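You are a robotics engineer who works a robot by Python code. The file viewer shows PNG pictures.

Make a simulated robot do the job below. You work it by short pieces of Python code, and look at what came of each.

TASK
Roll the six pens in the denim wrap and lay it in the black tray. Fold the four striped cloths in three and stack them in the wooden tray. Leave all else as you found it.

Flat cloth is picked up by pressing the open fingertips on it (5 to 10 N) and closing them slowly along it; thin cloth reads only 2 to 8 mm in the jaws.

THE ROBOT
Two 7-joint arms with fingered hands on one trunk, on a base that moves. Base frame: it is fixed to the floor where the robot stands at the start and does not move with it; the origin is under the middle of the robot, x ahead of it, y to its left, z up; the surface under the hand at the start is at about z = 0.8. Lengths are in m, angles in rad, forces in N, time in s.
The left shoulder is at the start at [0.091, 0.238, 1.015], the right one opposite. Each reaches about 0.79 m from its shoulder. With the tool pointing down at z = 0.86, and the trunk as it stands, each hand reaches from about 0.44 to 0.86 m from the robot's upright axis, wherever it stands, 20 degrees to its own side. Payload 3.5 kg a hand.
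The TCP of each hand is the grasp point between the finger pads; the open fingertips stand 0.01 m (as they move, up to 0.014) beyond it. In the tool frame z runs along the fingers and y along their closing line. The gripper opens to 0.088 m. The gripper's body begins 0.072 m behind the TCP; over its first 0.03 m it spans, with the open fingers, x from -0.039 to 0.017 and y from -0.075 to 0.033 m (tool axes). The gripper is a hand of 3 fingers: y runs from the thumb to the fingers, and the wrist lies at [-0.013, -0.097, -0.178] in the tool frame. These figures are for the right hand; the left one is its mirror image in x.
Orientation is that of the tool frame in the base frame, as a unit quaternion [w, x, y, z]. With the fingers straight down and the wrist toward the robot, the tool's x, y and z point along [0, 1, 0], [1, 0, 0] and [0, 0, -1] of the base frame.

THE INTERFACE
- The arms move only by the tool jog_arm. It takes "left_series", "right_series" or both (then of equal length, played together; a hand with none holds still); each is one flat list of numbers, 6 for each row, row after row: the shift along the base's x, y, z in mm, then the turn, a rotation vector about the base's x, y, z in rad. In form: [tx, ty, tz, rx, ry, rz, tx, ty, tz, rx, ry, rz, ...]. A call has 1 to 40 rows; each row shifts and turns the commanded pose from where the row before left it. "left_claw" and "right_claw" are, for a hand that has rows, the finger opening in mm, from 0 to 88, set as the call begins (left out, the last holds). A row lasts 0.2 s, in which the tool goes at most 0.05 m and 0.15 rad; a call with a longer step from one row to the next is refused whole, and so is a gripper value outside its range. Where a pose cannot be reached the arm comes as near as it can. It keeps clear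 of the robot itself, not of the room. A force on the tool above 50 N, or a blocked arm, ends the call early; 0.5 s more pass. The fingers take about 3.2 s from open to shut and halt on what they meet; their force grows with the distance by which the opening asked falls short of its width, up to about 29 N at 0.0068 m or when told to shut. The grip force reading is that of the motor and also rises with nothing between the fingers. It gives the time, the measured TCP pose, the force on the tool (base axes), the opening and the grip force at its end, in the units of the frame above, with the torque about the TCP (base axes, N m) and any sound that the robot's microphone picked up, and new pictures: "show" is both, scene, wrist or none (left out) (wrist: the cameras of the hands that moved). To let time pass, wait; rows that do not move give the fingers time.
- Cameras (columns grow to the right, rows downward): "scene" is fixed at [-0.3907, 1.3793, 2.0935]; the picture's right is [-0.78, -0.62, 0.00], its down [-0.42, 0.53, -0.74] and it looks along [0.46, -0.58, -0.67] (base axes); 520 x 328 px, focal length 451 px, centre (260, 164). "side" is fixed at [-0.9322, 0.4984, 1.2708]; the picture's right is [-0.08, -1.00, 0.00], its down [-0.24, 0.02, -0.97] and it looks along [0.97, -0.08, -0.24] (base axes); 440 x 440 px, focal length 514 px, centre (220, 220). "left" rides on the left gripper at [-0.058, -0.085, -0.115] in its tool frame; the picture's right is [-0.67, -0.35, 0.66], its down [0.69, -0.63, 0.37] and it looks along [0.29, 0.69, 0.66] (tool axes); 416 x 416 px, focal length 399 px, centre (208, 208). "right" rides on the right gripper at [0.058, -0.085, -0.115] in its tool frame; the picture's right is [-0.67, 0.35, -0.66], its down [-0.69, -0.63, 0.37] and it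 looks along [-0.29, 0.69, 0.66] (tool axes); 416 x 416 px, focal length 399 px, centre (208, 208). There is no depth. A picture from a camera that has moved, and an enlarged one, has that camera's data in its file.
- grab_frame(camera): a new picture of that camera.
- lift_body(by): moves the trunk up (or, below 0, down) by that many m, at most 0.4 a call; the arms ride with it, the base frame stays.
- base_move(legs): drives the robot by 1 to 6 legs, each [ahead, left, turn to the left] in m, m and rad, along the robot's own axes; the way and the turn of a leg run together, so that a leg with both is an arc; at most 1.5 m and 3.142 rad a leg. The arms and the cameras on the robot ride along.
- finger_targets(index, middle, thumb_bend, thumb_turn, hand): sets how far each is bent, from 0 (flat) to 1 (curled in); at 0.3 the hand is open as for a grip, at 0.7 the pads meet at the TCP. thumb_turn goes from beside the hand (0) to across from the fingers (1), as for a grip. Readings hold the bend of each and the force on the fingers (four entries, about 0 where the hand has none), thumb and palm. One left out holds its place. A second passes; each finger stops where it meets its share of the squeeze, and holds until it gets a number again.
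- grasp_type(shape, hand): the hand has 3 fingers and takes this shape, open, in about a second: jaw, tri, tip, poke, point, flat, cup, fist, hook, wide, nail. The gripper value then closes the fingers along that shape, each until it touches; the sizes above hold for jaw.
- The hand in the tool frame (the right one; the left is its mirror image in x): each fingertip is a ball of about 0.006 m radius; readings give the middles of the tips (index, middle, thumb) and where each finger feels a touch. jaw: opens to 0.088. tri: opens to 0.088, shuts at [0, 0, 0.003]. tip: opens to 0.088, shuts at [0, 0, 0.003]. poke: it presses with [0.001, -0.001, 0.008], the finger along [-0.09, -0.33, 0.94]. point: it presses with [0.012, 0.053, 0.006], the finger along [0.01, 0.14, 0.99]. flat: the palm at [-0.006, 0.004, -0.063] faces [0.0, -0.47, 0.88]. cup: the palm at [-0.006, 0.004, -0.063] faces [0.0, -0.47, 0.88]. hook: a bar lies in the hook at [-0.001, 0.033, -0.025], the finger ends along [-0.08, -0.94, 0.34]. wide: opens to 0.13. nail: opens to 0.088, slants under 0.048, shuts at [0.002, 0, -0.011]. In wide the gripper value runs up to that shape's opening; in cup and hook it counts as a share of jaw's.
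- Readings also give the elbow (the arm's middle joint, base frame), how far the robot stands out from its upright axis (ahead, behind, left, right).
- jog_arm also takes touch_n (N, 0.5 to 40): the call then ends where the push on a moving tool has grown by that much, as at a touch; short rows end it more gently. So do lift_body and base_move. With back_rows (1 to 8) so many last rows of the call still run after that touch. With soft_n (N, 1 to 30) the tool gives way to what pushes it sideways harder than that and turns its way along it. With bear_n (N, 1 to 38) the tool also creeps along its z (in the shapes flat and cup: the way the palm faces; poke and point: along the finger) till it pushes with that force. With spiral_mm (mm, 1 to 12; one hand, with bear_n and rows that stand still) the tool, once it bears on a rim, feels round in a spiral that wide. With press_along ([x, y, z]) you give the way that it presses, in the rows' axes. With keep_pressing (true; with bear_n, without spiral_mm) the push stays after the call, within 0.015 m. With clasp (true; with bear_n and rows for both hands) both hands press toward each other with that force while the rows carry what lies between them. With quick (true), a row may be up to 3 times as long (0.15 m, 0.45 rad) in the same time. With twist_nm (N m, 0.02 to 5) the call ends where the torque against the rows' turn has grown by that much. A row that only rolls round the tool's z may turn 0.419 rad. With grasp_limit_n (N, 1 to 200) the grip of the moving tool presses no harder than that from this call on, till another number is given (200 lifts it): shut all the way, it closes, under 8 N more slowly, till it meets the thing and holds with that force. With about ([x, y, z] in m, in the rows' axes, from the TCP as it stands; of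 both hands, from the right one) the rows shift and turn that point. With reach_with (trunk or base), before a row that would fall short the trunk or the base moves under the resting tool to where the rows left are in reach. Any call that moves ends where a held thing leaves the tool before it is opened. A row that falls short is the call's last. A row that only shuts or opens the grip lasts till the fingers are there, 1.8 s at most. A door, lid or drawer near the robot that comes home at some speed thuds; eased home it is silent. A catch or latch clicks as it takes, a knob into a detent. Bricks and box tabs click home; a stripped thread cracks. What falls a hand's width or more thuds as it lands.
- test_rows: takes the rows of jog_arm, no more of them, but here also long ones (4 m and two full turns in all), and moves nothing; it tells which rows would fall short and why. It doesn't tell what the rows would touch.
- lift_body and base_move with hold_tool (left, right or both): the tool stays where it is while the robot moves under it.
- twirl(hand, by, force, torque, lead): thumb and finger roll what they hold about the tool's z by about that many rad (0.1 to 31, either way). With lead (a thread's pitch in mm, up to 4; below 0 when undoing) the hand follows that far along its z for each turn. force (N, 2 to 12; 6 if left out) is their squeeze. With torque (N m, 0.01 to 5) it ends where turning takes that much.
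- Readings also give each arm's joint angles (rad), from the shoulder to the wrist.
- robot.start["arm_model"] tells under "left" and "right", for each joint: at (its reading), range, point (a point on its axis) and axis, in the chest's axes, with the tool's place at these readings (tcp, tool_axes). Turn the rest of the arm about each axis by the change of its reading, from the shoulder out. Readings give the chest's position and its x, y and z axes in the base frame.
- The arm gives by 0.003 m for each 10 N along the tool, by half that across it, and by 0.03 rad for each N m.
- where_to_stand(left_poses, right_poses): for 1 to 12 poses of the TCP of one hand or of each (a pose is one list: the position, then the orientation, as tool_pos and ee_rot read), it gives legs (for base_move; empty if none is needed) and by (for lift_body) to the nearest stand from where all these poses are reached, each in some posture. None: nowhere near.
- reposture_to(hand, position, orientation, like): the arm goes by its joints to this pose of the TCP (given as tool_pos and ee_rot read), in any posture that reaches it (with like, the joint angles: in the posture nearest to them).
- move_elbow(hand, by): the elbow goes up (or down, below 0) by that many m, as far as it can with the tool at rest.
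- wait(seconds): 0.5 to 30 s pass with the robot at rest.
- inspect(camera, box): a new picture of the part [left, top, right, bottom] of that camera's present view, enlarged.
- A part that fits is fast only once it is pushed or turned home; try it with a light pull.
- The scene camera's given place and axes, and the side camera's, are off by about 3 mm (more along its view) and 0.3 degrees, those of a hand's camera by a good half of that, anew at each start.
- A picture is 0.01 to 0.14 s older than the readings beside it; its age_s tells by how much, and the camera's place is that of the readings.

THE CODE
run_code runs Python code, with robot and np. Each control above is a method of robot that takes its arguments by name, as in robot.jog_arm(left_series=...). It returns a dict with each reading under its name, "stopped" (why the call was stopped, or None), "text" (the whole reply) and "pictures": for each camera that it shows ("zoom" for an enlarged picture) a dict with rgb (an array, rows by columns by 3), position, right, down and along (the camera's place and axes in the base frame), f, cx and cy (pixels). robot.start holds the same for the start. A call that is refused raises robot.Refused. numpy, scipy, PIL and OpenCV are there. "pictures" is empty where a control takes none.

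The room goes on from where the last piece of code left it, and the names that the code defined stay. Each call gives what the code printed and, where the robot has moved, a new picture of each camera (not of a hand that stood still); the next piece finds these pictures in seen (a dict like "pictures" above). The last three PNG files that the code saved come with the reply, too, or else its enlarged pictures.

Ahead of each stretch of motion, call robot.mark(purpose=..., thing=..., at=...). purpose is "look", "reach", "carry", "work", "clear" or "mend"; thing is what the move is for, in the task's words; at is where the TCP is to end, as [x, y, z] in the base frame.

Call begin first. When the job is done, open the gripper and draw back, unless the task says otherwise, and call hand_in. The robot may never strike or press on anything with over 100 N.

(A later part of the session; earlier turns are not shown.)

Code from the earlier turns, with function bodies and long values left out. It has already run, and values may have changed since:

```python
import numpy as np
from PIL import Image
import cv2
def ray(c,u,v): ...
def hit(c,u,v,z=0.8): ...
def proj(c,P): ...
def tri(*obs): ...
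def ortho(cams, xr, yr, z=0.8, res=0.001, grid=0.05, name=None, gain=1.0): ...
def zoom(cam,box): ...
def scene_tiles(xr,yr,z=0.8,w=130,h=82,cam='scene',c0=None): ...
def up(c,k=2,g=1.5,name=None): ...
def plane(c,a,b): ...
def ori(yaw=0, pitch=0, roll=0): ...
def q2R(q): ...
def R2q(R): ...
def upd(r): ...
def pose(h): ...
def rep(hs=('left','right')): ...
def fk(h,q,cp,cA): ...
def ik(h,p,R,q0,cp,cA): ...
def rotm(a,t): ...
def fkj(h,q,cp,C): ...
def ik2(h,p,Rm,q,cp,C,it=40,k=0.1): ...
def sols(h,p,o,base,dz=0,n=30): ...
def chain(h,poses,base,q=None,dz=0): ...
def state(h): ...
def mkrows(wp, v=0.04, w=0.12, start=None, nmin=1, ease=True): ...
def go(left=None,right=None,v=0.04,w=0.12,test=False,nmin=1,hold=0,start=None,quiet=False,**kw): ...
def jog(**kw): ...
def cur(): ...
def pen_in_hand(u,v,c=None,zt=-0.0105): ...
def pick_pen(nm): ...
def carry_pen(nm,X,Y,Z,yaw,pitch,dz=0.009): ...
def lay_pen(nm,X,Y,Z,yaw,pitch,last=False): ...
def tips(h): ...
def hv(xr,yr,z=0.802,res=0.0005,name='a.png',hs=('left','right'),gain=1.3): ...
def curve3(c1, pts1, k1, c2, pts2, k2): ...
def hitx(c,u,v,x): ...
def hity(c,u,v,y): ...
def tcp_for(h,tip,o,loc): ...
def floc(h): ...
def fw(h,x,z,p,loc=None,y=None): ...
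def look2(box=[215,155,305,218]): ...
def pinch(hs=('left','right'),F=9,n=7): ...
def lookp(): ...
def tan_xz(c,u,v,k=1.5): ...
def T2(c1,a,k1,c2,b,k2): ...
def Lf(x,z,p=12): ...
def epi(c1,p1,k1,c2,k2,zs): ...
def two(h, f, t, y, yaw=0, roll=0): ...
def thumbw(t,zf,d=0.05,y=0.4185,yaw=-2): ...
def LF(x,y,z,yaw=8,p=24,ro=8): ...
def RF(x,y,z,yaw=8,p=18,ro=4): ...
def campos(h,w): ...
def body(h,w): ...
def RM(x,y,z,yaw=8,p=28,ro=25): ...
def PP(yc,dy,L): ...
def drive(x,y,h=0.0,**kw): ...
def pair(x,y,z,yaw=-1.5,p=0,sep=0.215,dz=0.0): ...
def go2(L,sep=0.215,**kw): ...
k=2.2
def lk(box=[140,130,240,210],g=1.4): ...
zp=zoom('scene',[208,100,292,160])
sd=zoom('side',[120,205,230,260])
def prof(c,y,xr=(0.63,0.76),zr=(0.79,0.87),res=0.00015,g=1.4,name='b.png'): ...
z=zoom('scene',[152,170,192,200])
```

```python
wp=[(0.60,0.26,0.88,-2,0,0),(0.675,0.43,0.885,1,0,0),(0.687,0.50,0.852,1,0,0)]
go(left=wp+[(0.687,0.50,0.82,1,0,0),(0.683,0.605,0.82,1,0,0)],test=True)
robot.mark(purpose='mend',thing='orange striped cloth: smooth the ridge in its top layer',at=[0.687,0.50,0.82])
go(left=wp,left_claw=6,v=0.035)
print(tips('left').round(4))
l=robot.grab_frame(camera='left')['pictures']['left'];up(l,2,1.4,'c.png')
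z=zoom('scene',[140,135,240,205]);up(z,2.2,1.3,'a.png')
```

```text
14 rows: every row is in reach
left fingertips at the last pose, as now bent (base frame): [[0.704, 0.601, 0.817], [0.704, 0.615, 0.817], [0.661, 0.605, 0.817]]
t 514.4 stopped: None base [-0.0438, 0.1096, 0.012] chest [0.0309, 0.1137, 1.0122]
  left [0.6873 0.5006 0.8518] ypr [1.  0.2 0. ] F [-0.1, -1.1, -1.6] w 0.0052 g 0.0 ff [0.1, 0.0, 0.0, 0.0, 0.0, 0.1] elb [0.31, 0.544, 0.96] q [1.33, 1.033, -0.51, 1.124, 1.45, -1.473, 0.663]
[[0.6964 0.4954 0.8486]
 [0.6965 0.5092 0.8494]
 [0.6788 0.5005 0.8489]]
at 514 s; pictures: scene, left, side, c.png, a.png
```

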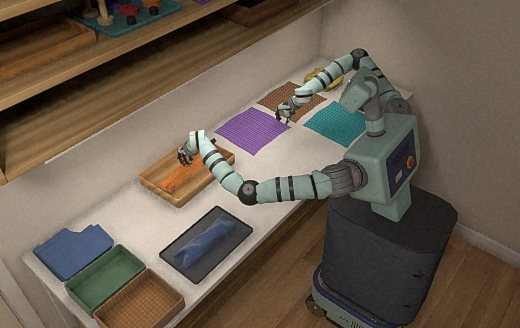

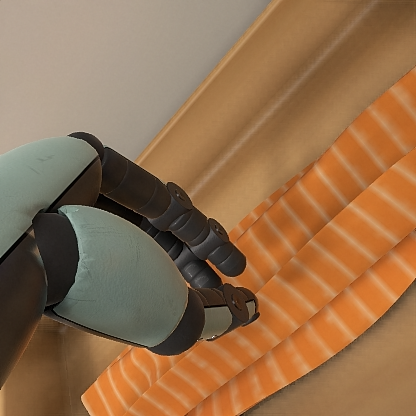

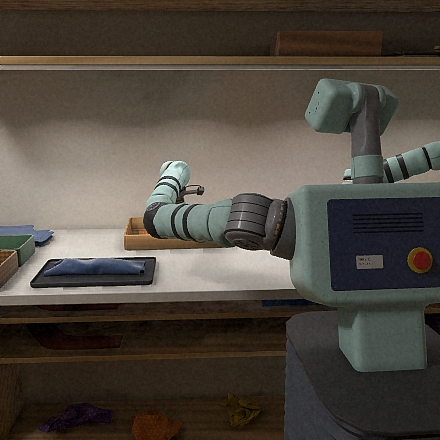

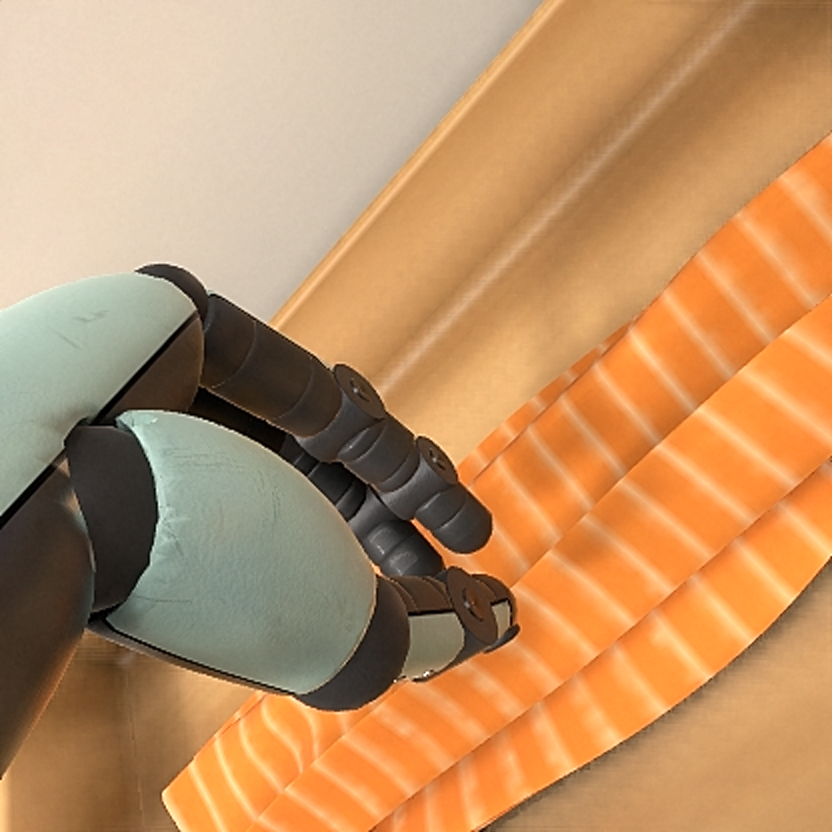

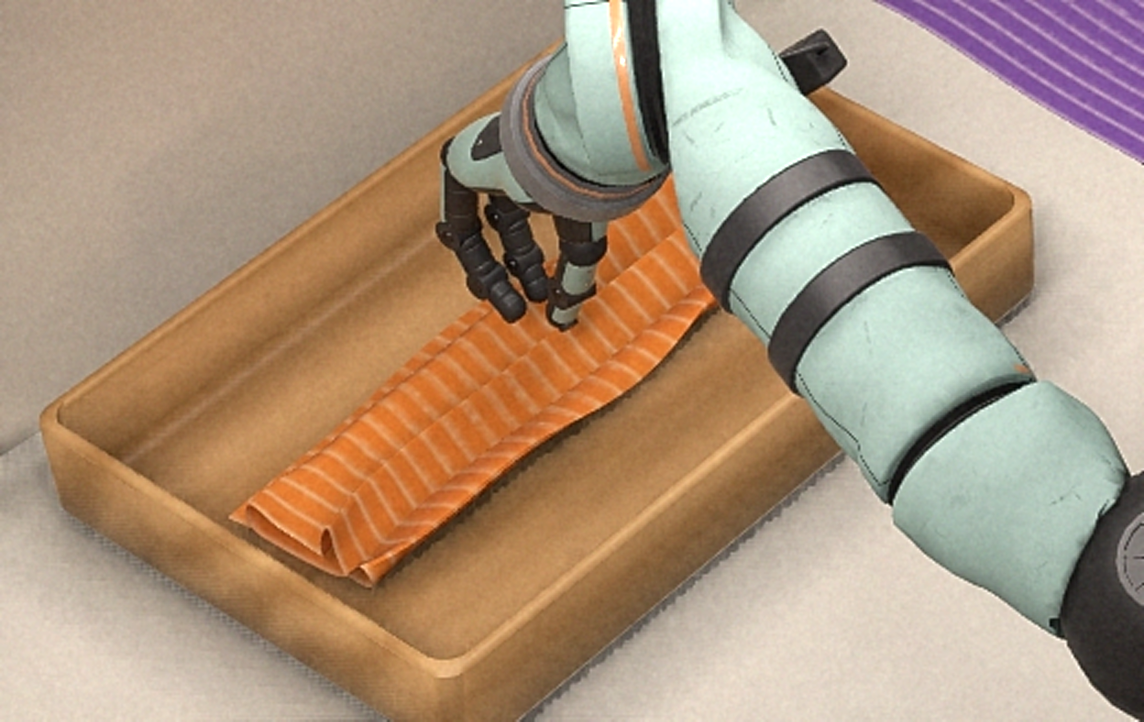

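```python
for p in [(600,505),(520,580),(800,322)]: print(hit(l,p[0]/2,p[1]/2,0.829).round(3))
go(left=[(0.6875,0.50,0.832,1,0,0)],v=0.01,quiet=True)
go(left=[(0.685,0.50,0.8195,1,0,0)],nmin=3,hold=1,left_claw=15)
print(tips('left').round(4))
l=robot.grab_frame(camera='left')['pictures']['left'];up(l,2,1.4,'c.png')
z=zoom('scene',[150,145,220,200]);up(z,2.2,1.3,'a.png')
```

```text
[0.69  0.476 0.829]
[0.689 0.499 0.829]
[0.692 0.425 0.829]
t 516.3 stopped: None base [-0.0438, 0.1096, 0.012] chest [0.031, 0.1137, 1.0122]
  left [0.6844 0.4998 0.8187] ypr [ 1.  -0.5 -0.2] F [1.0, -0.5, -0.5] w 0.0144 g 0.0 ff [0.0, 0.1, 0.1, 0.1, 0.1, 0.1] elb [0.302, 0.548, 0.943] q [1.255, 1.026, -0.51, 1.157, 1.4, -1.388, 0.654]
[[0.6982 0.4953 0.8146]
 [0.6978 0.5093 0.8154]
 [0.6707 0.4993 0.8169]]
at 516 s; pictures: scene, left, side, c.png, a.png
```

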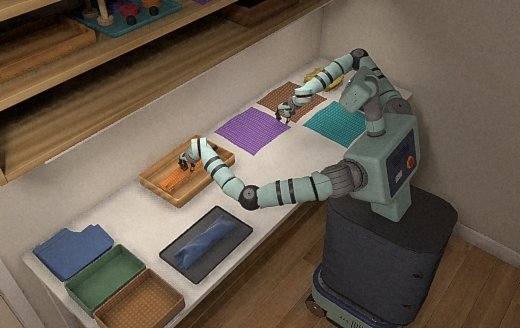

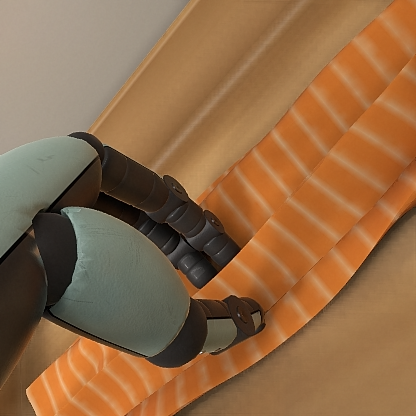

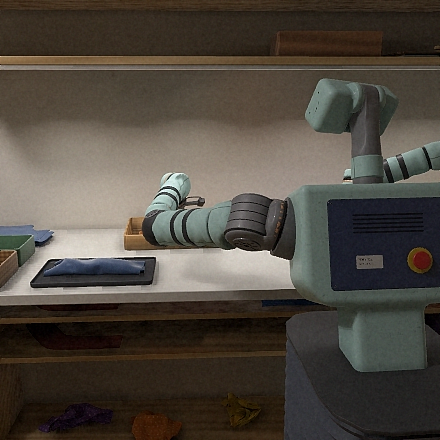

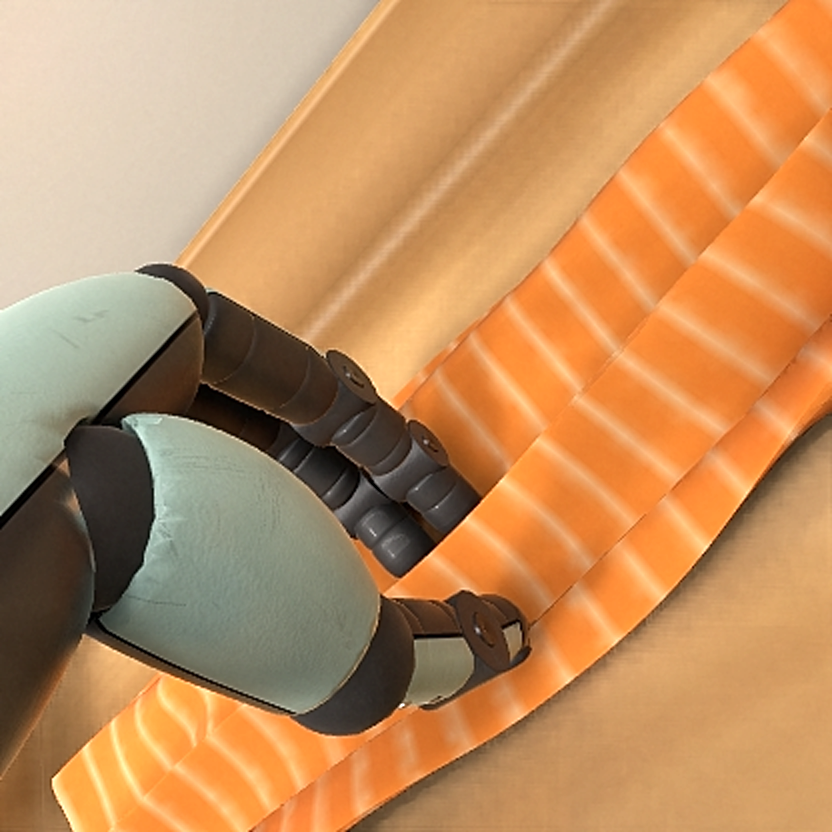

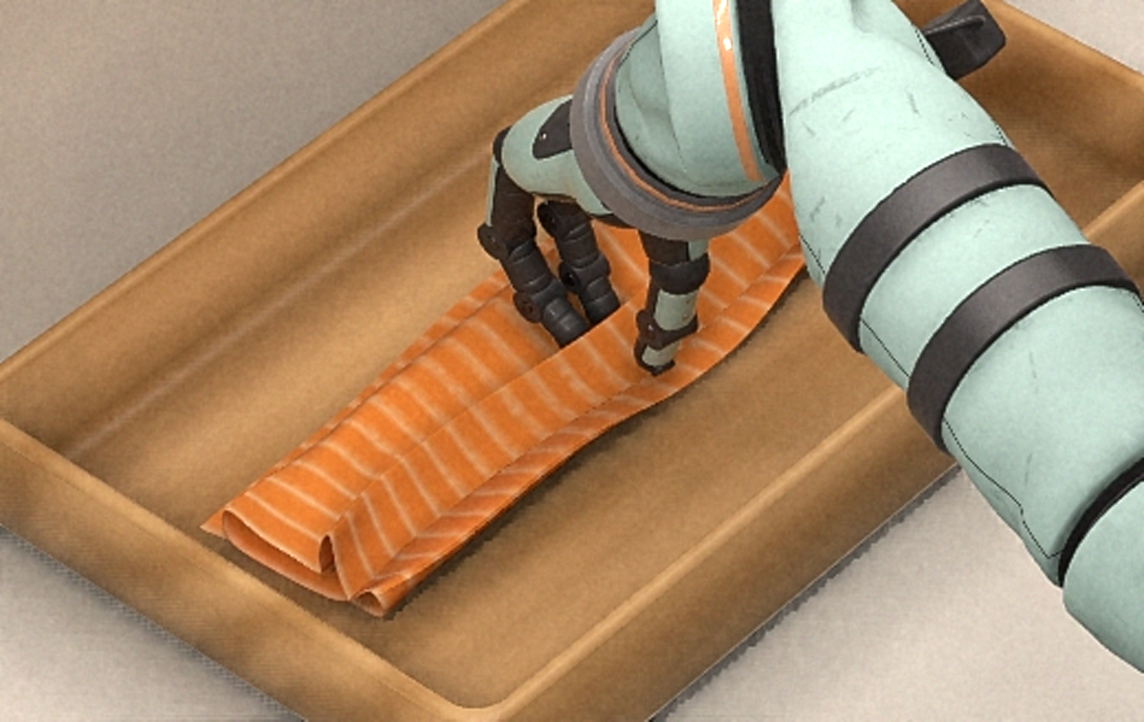

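```python
go(left=[(0.686,0.50,0.826,1,-2,0),(0.6905,0.50,0.825,1,-4,0),(0.6905,0.50,0.8175,1,-5,0)],v=0.005,quiet=True)
jog(left_series=[0.]*6*3,bear_n=5)
print(tips('left').round(4))
jog(left_series=[-2.3,0,0,0,0,0]*3+[0.]*6,bear_n=5,left_claw=29)
print(tips('left').round(4))
l=robot.grab_frame(camera='left')['pictures']['left'];up(l,2,1.4,'c.png')
z=zoom('scene',[150,145,220,200]);up(z,2.2,1.3,'a.png')
```

```text
t 518.7 stopped: None base [-0.0438, 0.1096, 0.012] chest [0.0296, 0.1132, 1.0124]
  left [0.6903 0.4997 0.8186] ypr [ 1.  -4.7  0.3] F [0.2, -0.1, 5.1] w 0.0137 g 0.1 ff [0.0, 0.0, 0.1, 0.0, 0.0, 0.1] elb [0.296, 0.552, 0.936] q [1.218, 1.03, -0.497, 1.194, 1.328, -1.295, 0.649]
[[0.7044 0.4953 0.8155]
 [0.7039 0.5093 0.8164]
 [0.6765 0.5012 0.8142]]
t 520.0 stopped: None base [-0.0438, 0.1096, 0.014] chest [0.0296, 0.1132, 1.0123]
  left [0.683  0.4992 0.8169] ypr [ 1.  -4.5  0.3] F [-2.0, 0.7, -0.1] w 0.0252 g 0.0 ff [0.1, 0.0, 0.1, 0.0, 0.0, 0.0] elb [0.29, 0.557, 0.935] q [1.194, 1.049, -0.492, 1.239, 1.332, -1.302, 0.675]
[[0.6956 0.4936 0.8162]
 [0.7005 0.5081 0.8162]
 [0.6695 0.499  0.8152]]
at 521 s; pictures: scene, left, side, c.png, a.png
```

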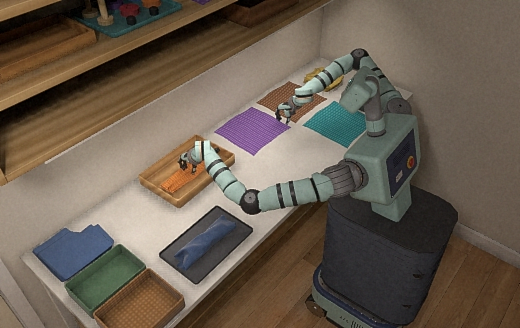

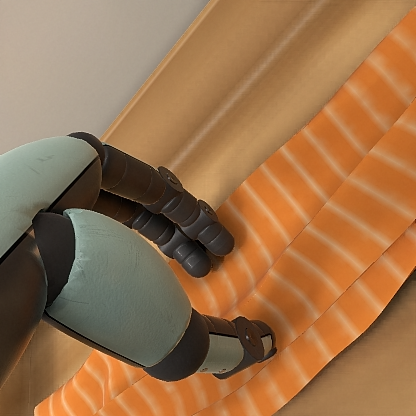

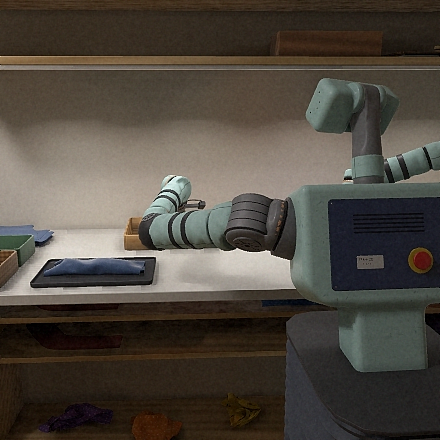

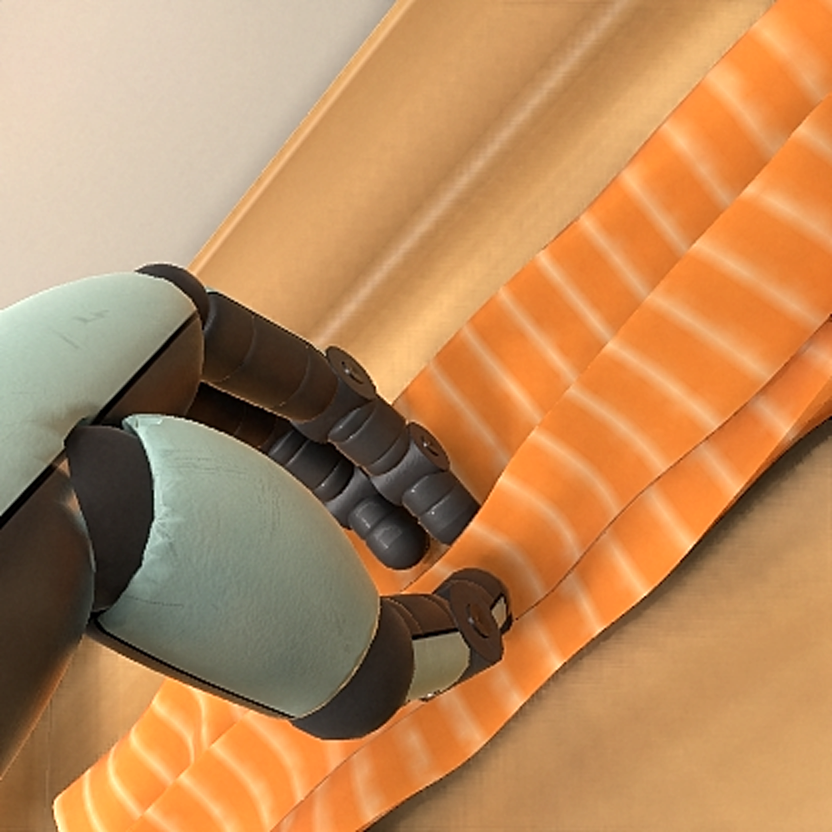

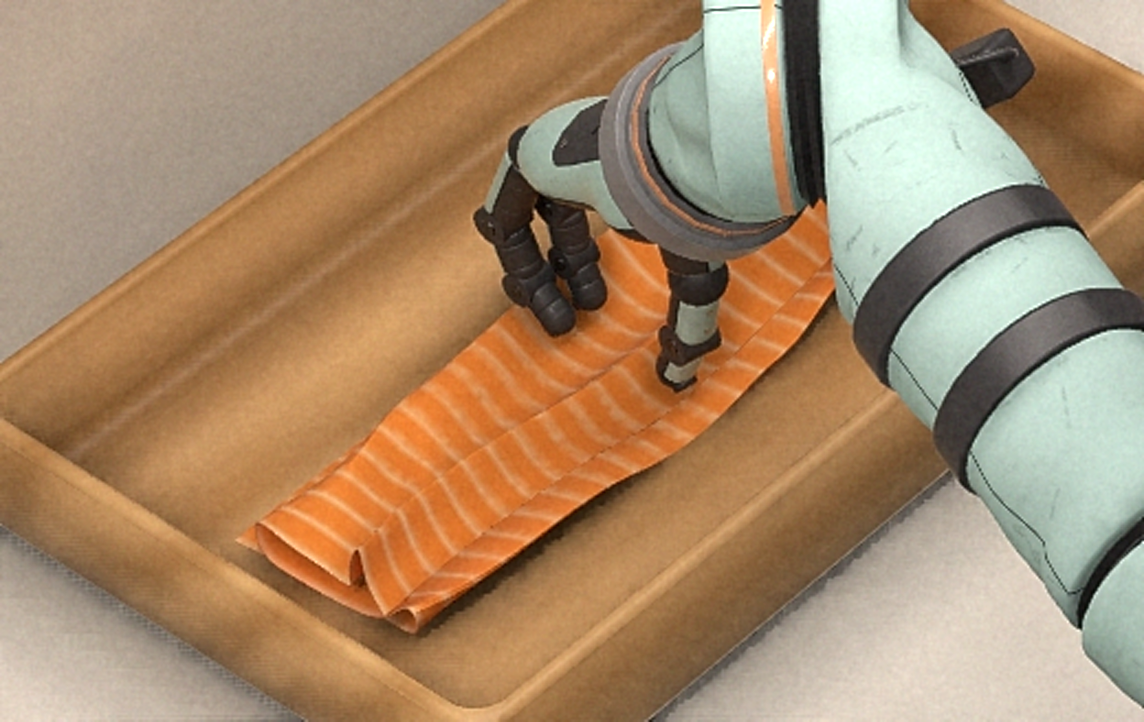

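```python
rr=upd(robot.wait(seconds=0.5)) if False else None
go(left=[(0.683,0.499,0.835,1,-3,0),(0.675,0.46,0.86,1,0,0)],v=0.012,left_claw=14)
l=robot.grab_frame(camera='left')['pictures']['left'];up(l,2,1.4,'c.png')
z=zoom('scene',[150,145,220,200]);up(z,2.2,1.3,'a.png')
im=ortho(l,(0.62,0.76),(0.34,0.66),z=0.82,res=0.0004,name='b.png',gain=1.3,grid=0.02)
```

```text
t 523.3 stopped: None base [-0.0438, 0.1096, 0.012] chest [0.0309, 0.1136, 1.0122]
  left [0.6759 0.4615 0.8579] ypr [ 1.1 -0.5 -0.2] F [-0.6, 0.8, -0.8] w 0.0144 g 0.0 ff [0.1, 0.0, 0.1, 0.1, 0.0, 0.1] elb [0.307, 0.546, 0.956] q [1.311, 1.038, -0.525, 1.285, 1.435, -1.529, 0.834]
at 523 s; pictures: scene, left, side, c.png, a.png, b.png
```

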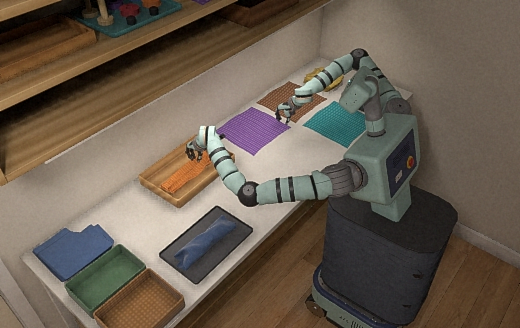

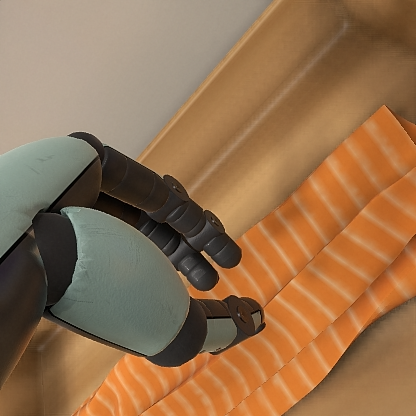

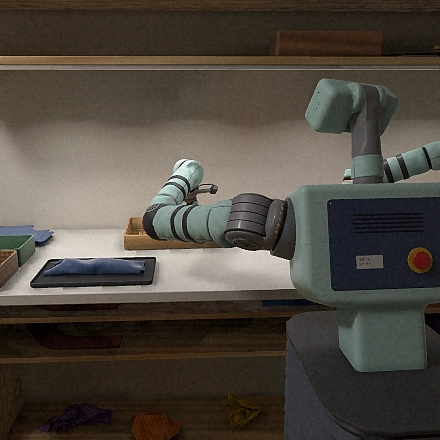

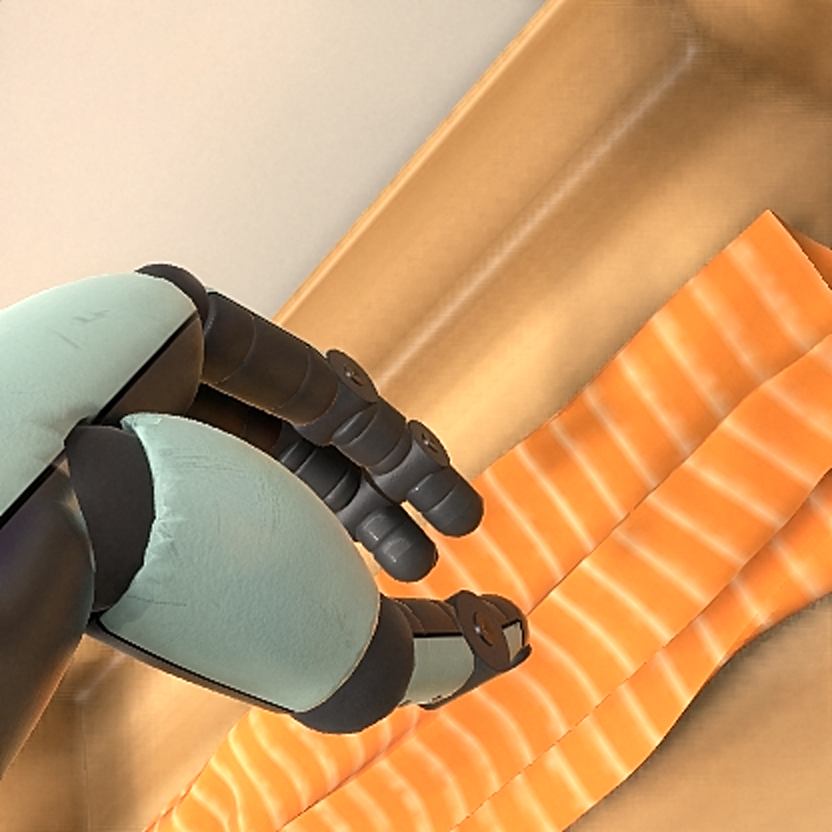

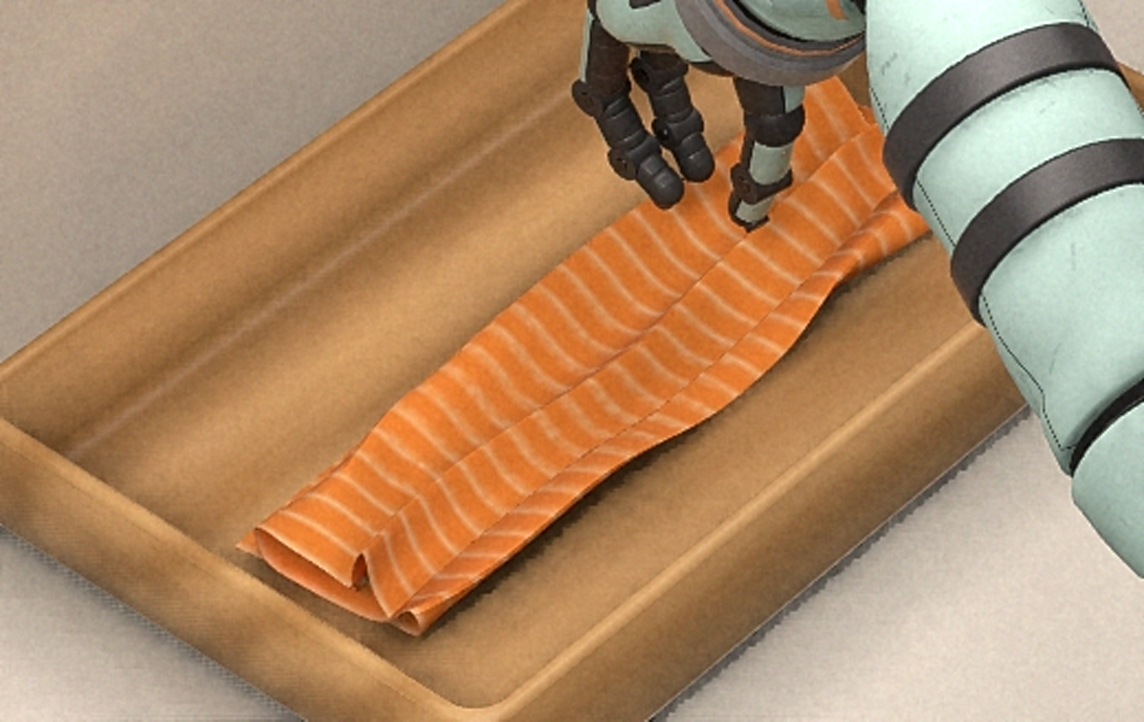

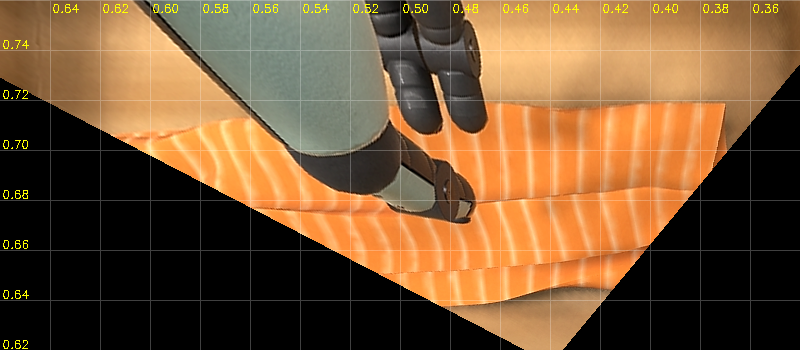

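```python
robot.mark(purpose='mend',thing='orange striped cloth: smooth the pleats at its ends',at=[0.673,0.61,0.818])
go(left=[(0.674,0.58,0.855,1,-2,0),(0.673,0.610,0.84,1,-3,0)],v=0.03,quiet=True)
l=robot.grab_frame(camera='left')['pictures']['left'];up(l,2,1.4,'c.png')
hv((0.62,0.74),(0.50,0.66),z=0.826,res=0.0003,name='b.png',hs=('left',))
rep('left')
```

```text
t 525.1 stopped: None base [-0.0438, 0.1096, 0.012] chest [0.0308, 0.114, 1.0122]
  left [0.6729 0.6103 0.84  ] ypr [ 1.1 -2.8 -0.1] F [1.6, -2.0, -1.6] w 0.0144 g 0.2 ff [0.0, 0.1, 0.0, 0.0, 0.1, 0.0] elb [0.285, 0.569, 0.959] q [1.236, 1.119, -0.38, 0.93, 1.524, -1.326, 0.295]
at 525 s; pictures: scene, left, side, c.png, b.png
```

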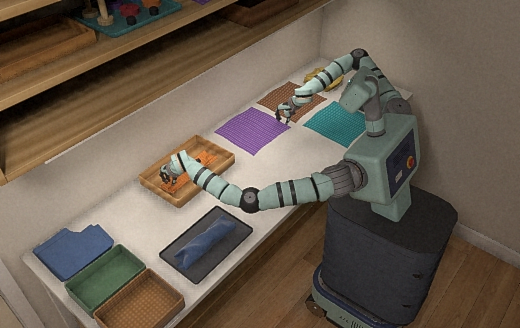

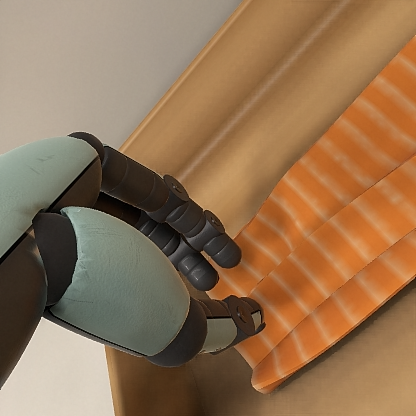

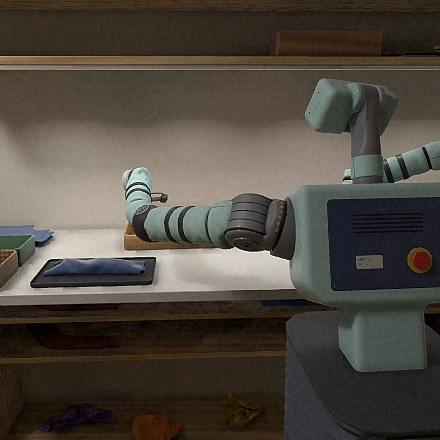

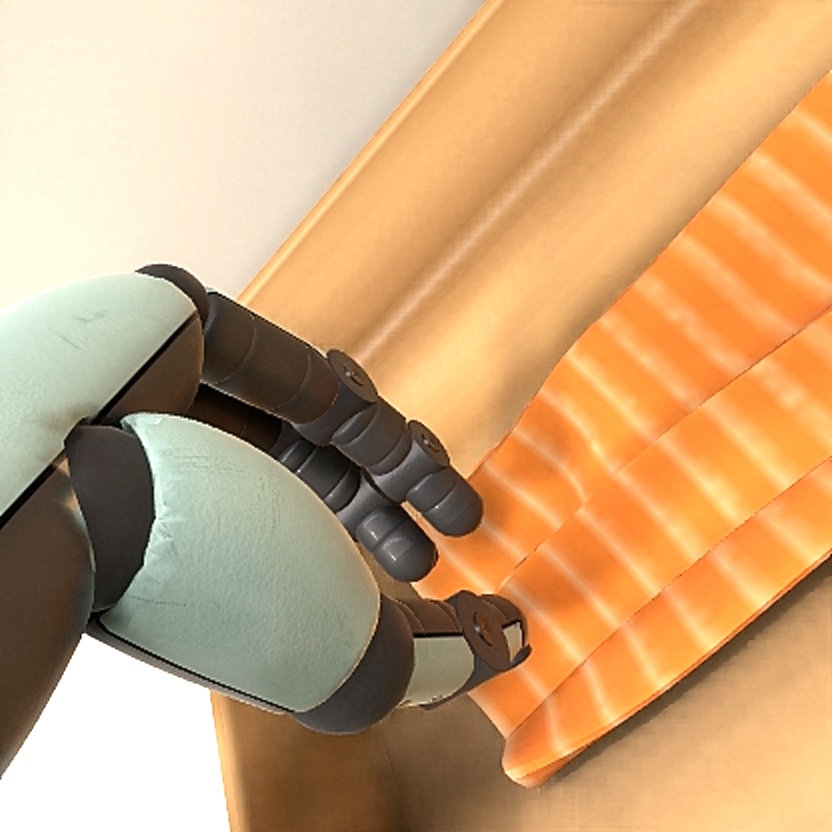

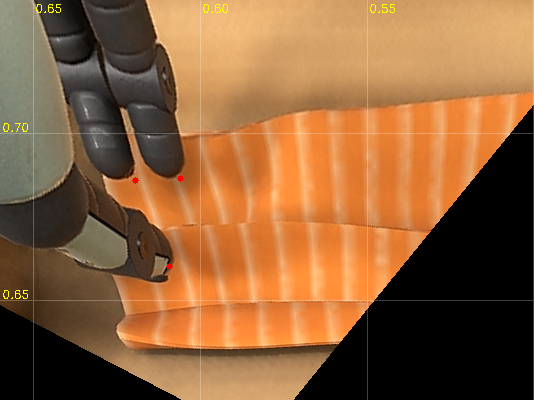

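```python
go(left=[(0.674,0.610,0.8175,1,-3,0)],v=0.007,hold=1)
print(tips('left').round(4))
jog(left_series=[0.]*6*3,left_claw=29)
print(tips('left').round(4))
go(left=[(0.674,0.61,0.84,1,-3,0),(0.677,0.56,0.852,1,-3,0),(0.683,0.44,0.85,1,-3,0),(0.683,0.395,0.84,1,-3,0)],v=0.03,left_claw=29,quiet=True)
l=robot.grab_frame(camera='left')['pictures']['left'];up(l,2,1.4,'c.png')
hv((0.62,0.74),(0.33,0.50),z=0.826,res=0.0003,name='b.png',hs=('left',))
z=zoom('scene',[150,145,220,200]);up(z,2.2,1.3,'a.png')
```

```text
t 526.5 stopped: None base [-0.0438, 0.1096, 0.012] chest [0.0305, 0.1138, 1.0123]
  left [0.6744 0.6099 0.8182] ypr [ 1.1 -2.8 -0.1] F [-1.0, -0.2, 1.6] w 0.0144 g 0.0 ff [0.0, 0.0, 0.0, 0.1, 0.1, 0.0] elb [0.285, 0.567, 0.949] q [1.208, 1.096, -0.38, 0.915, 1.499, -1.274, 0.265]
[[0.6878 0.6054 0.8162]
 [0.6873 0.6191 0.8164]
 [0.6617 0.6087 0.8148]]
t 528.1 stopped: None base [-0.0438, 0.1096, 0.012] chest [0.0307, 0.1139, 1.0122]
  left [0.6745 0.6101 0.8173] ypr [ 1.1 -2.8 -0.1] F [-0.1, 0.7, -0.2] w 0.02 g 2.5 ff [0.1, 0.1, 0.1, 0.0, 0.0, 0.0] elb [0.285, 0.567, 0.949] q [1.206, 1.096, -0.38, 0.915, 1.499, -1.272, 0.267]
[[0.6874 0.6065 0.8154]
 [0.6894 0.6204 0.8165]
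 [0.6635 0.6089 0.8158]]
at 531 s; pictures: scene, left, side, c.png, b.png, a.png
```

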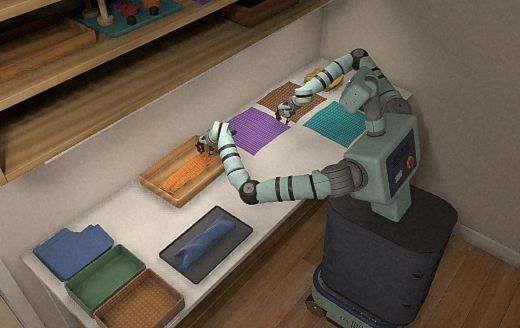

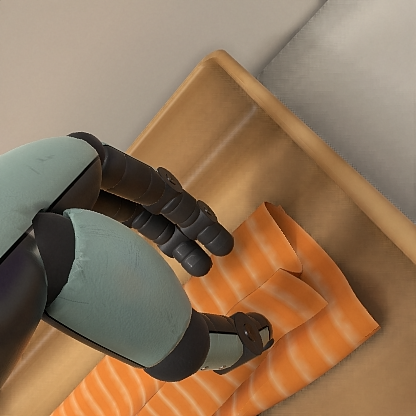

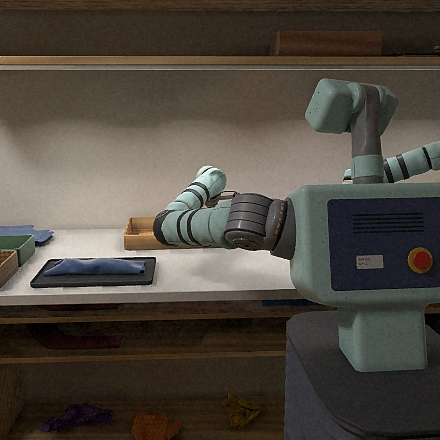

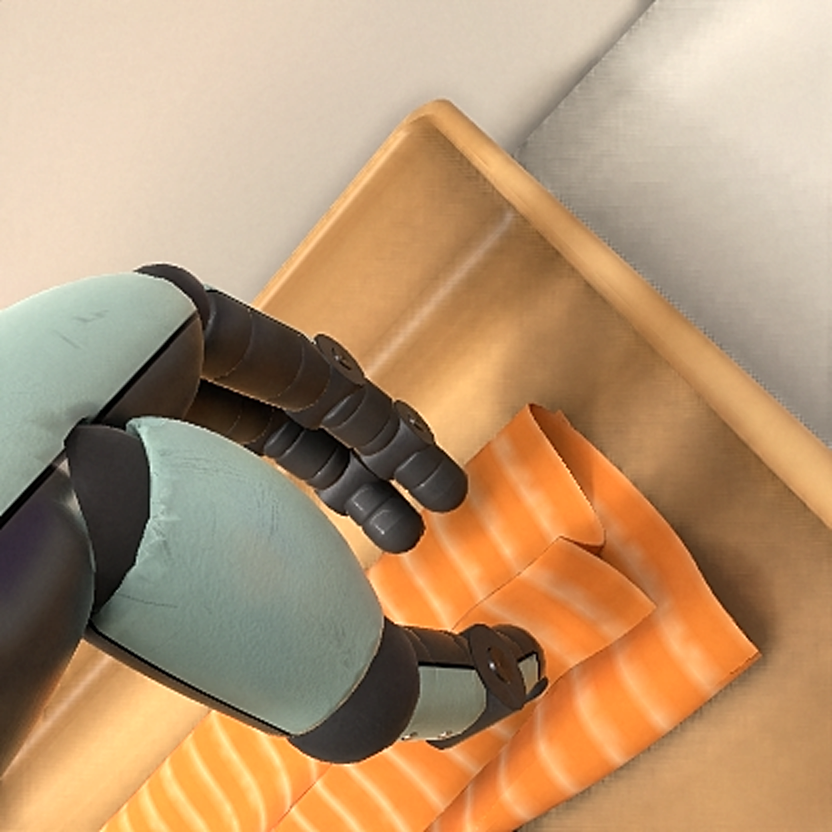

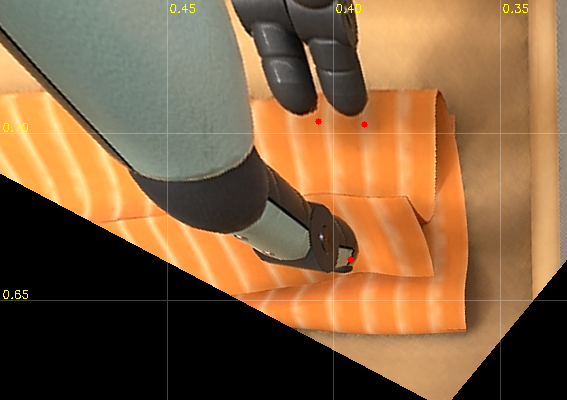

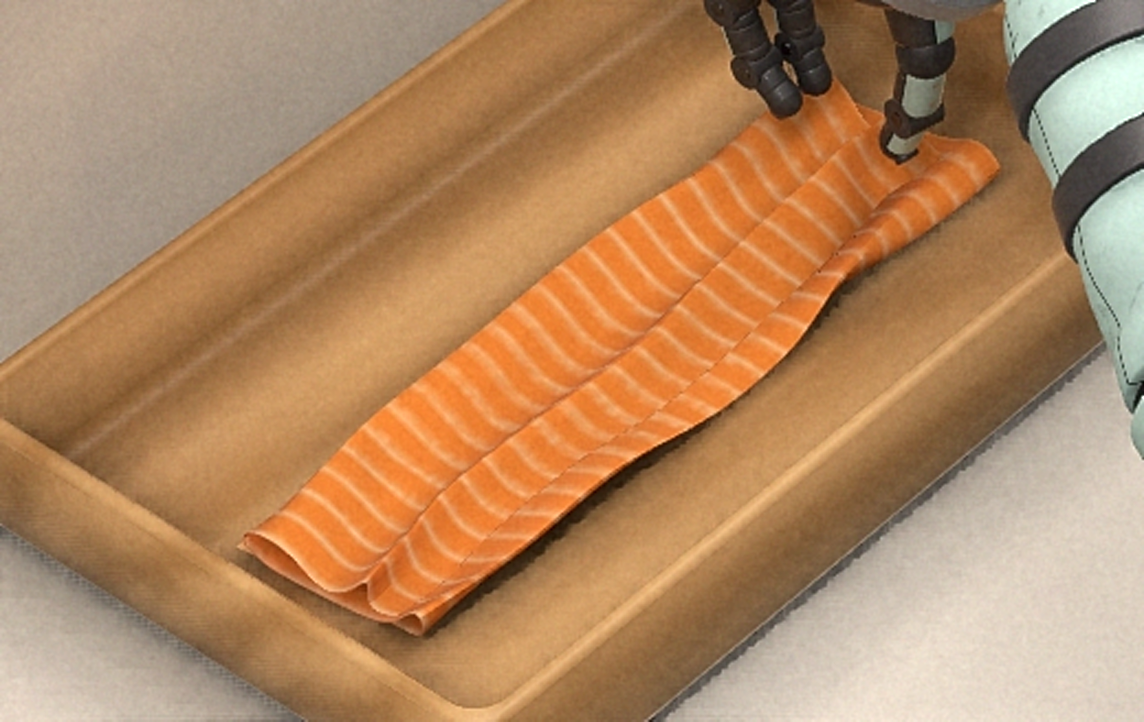

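```python
go(left=[(0.683,0.393,0.835,1,-3,0)],nmin=3,left_claw=14,quiet=True)
go(left=[(0.683,0.393,0.8178,1,-3,0)],v=0.007,hold=1)
jog(left_series=[0.]*6*6,left_claw=30)
print(tips('left').round(4))
robot.mark(purpose='reach',thing='purple striped cloth',at=[0.569,0.224,0.81])
go(left=[(0.682,0.393,0.845,1,-3,0),(0.665,0.375,0.88,0,-2,0),(0.60,0.27,0.875,-2,0,0),(0.569,0.224,0.835,-2.5,0,0)],v=0.03)
z=zoom('scene',[150,140,230,200]);up(z,2.2,1.3,'a.png')
hv((0.50,0.64),(-0.04,0.28),res=0.0005,name='b.png')
im=ortho(z,(0.60,0.78),(0.33,0.67),z=0.816,res=0.0004,name='c.png',gain=1.3,grid=0.02)
```

```text
t 533.0 stopped: None base [-0.0438, 0.1096, 0.012] chest [0.0305, 0.1132, 1.0123]
  left [0.6829 0.3931 0.8183] ypr [ 0.7 -2.9 -0.2] F [2.0, -1.3, 1.5] w 0.0126 g 0.0 ff [0.0, 0.1, 0.0, 0.0, 0.0, 0.0] elb [0.319, 0.521, 0.926] q [1.276, 0.911, -0.572, 1.361, 1.248, -1.477, 0.974]
t 535.1 stopped: None base [-0.0438, 0.1096, 0.012] chest [0.0306, 0.1133, 1.0123]
  left [0.6831 0.3931 0.8182] ypr [ 0.7 -2.9 -0.2] F [1.9, -0.3, 0.6] w 0.0255 g 0.0 ff [0.0, 0.0, 0.0, 0.1, 0.1, 0.0] elb [0.319, 0.521, 0.926] q [1.276, 0.911, -0.572, 1.361, 1.248, -1.477, 0.974]
[[0.7032 0.3879 0.816 ]
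 [0.7036 0.4022 0.8162]
 [0.6649 0.3934 0.8153]]
t 538.3 stopped: None base [-0.0438, 0.1096, 0.012] chest [0.0304, 0.113, 1.0131]
  left [0.5695 0.2242 0.8348] ypr [-2.3 -0.2 -0.3] F [0.3, -0.6, -1.9] w 0.03 g 0.1 ff [0.0, 0.0, 0.0, 0.0, 0.0, 0.1] elb [0.342, 0.486, 0.933] q [1.384, 0.815, -0.792, 1.854, 1.393, -1.929, 1.686]
at 538 s; pictures: scene, left, side, a.png, b.png, c.png
```

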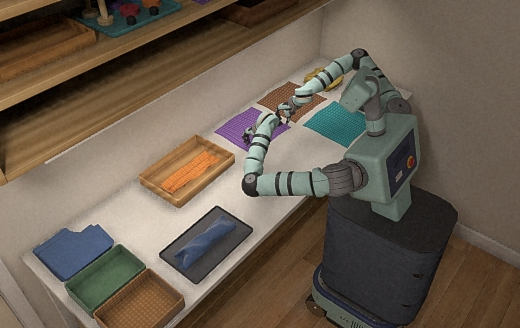

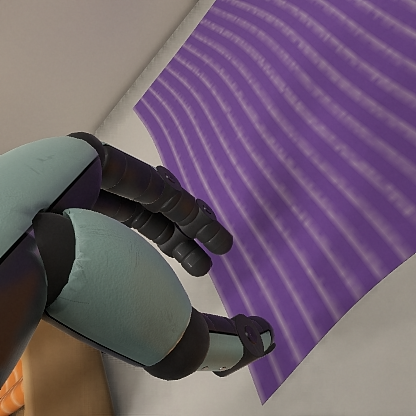

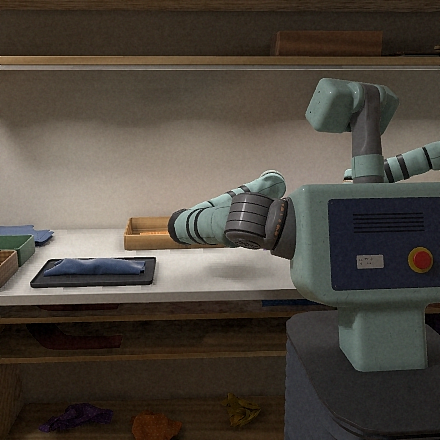

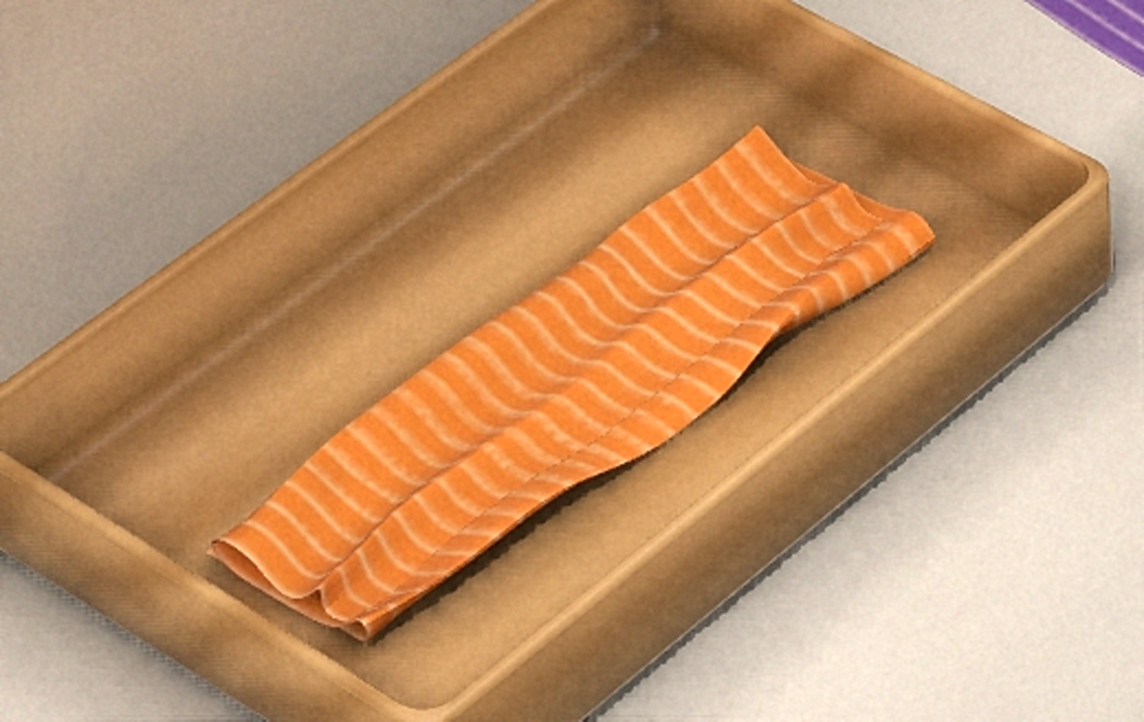

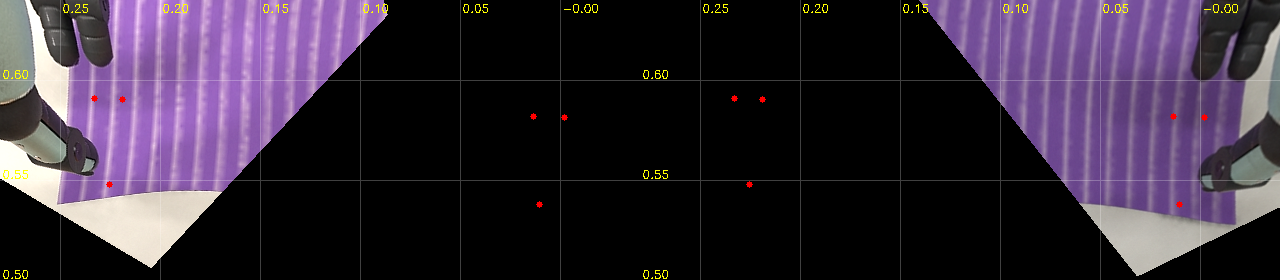

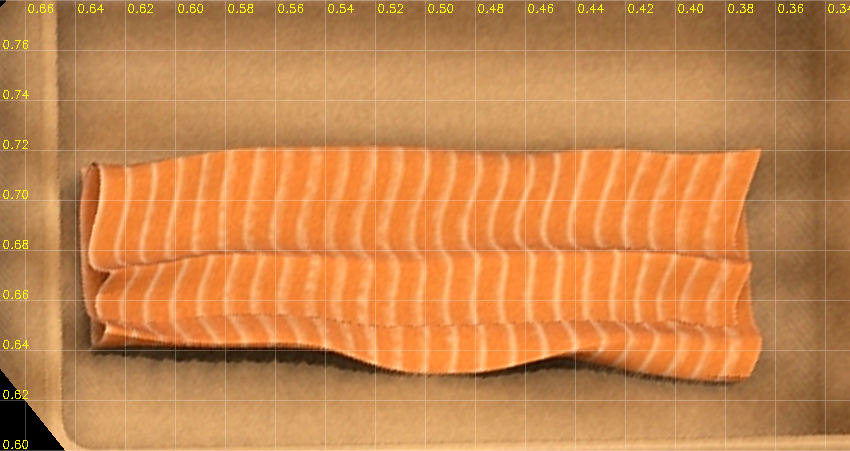

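```python
go(left=[(0.5695,0.224,0.8125,-2.5,0,0)],right=[(0.5605,0.009,0.8115,-2.5,0,0)],v=0.01,quiet=True)
pinch(F=8,n=6)
rep()
z,l,r_=lk([208,90,300,160])
```

```text
left pressed [[0.5896, 0.2193, 0.8083], [0.5902, 0.2333, 0.8082], [0.5478, 0.2253, 0.8093]] [1.5, 1.4, 7.4]
right pressed [[0.5809, 0.0134, 0.8063], [0.5802, -0.0002, 0.8062], [0.5373, 0.0095, 0.8069]] [-0.6, -1.3, 9.5]
left shut [[-0.005, 0.0032, 0.0042], [0.0104, 0.0021, 0.003], [-0.0001, -0.0079, 0.0031]] [0.5683 0.2242 0.812 ] 0.0 13.0 None
right shut [[0.0058, 0.0017, 0.0033], [-0.01, -0.0012, 0.0046], [0.0002, -0.0062, 0.0043]] [0.5597 0.0096 0.8107] 0.0 13.0 None
t 544.0 stopped: None base [-0.0438, 0.1096, 0.012] chest [0.0271, 0.1129, 1.0135]
  left [0.5683 0.2242 0.812 ] ypr [-2.3  0.   0. ] F [-0.1, -1.5, 7.6] w 0.0 g 13.0 ff [0.0, 0.0, 0.1, 0.0, 0.5, 0.0] elb [0.338, 0.485, 0.92] q [1.342, 0.796, -0.812, 1.836, 1.325, -1.883, 1.662]
  right [0.5597 0.0096 0.8107] ypr [-2.6 -0.3  0.2] F [-1.9, -1.7, 9.5] w 0.0 g 13.0 ff [0.1, 0.0, 0.1, 0.0, 0.1, 0.0] elb [0.356, -0.241, 1.105] q [2.079, 0.983, -1.815, 1.902, -2.457, 1.267, -1.838]
at 544 s; pictures: scene, right, left, side, a.png, c.png
```

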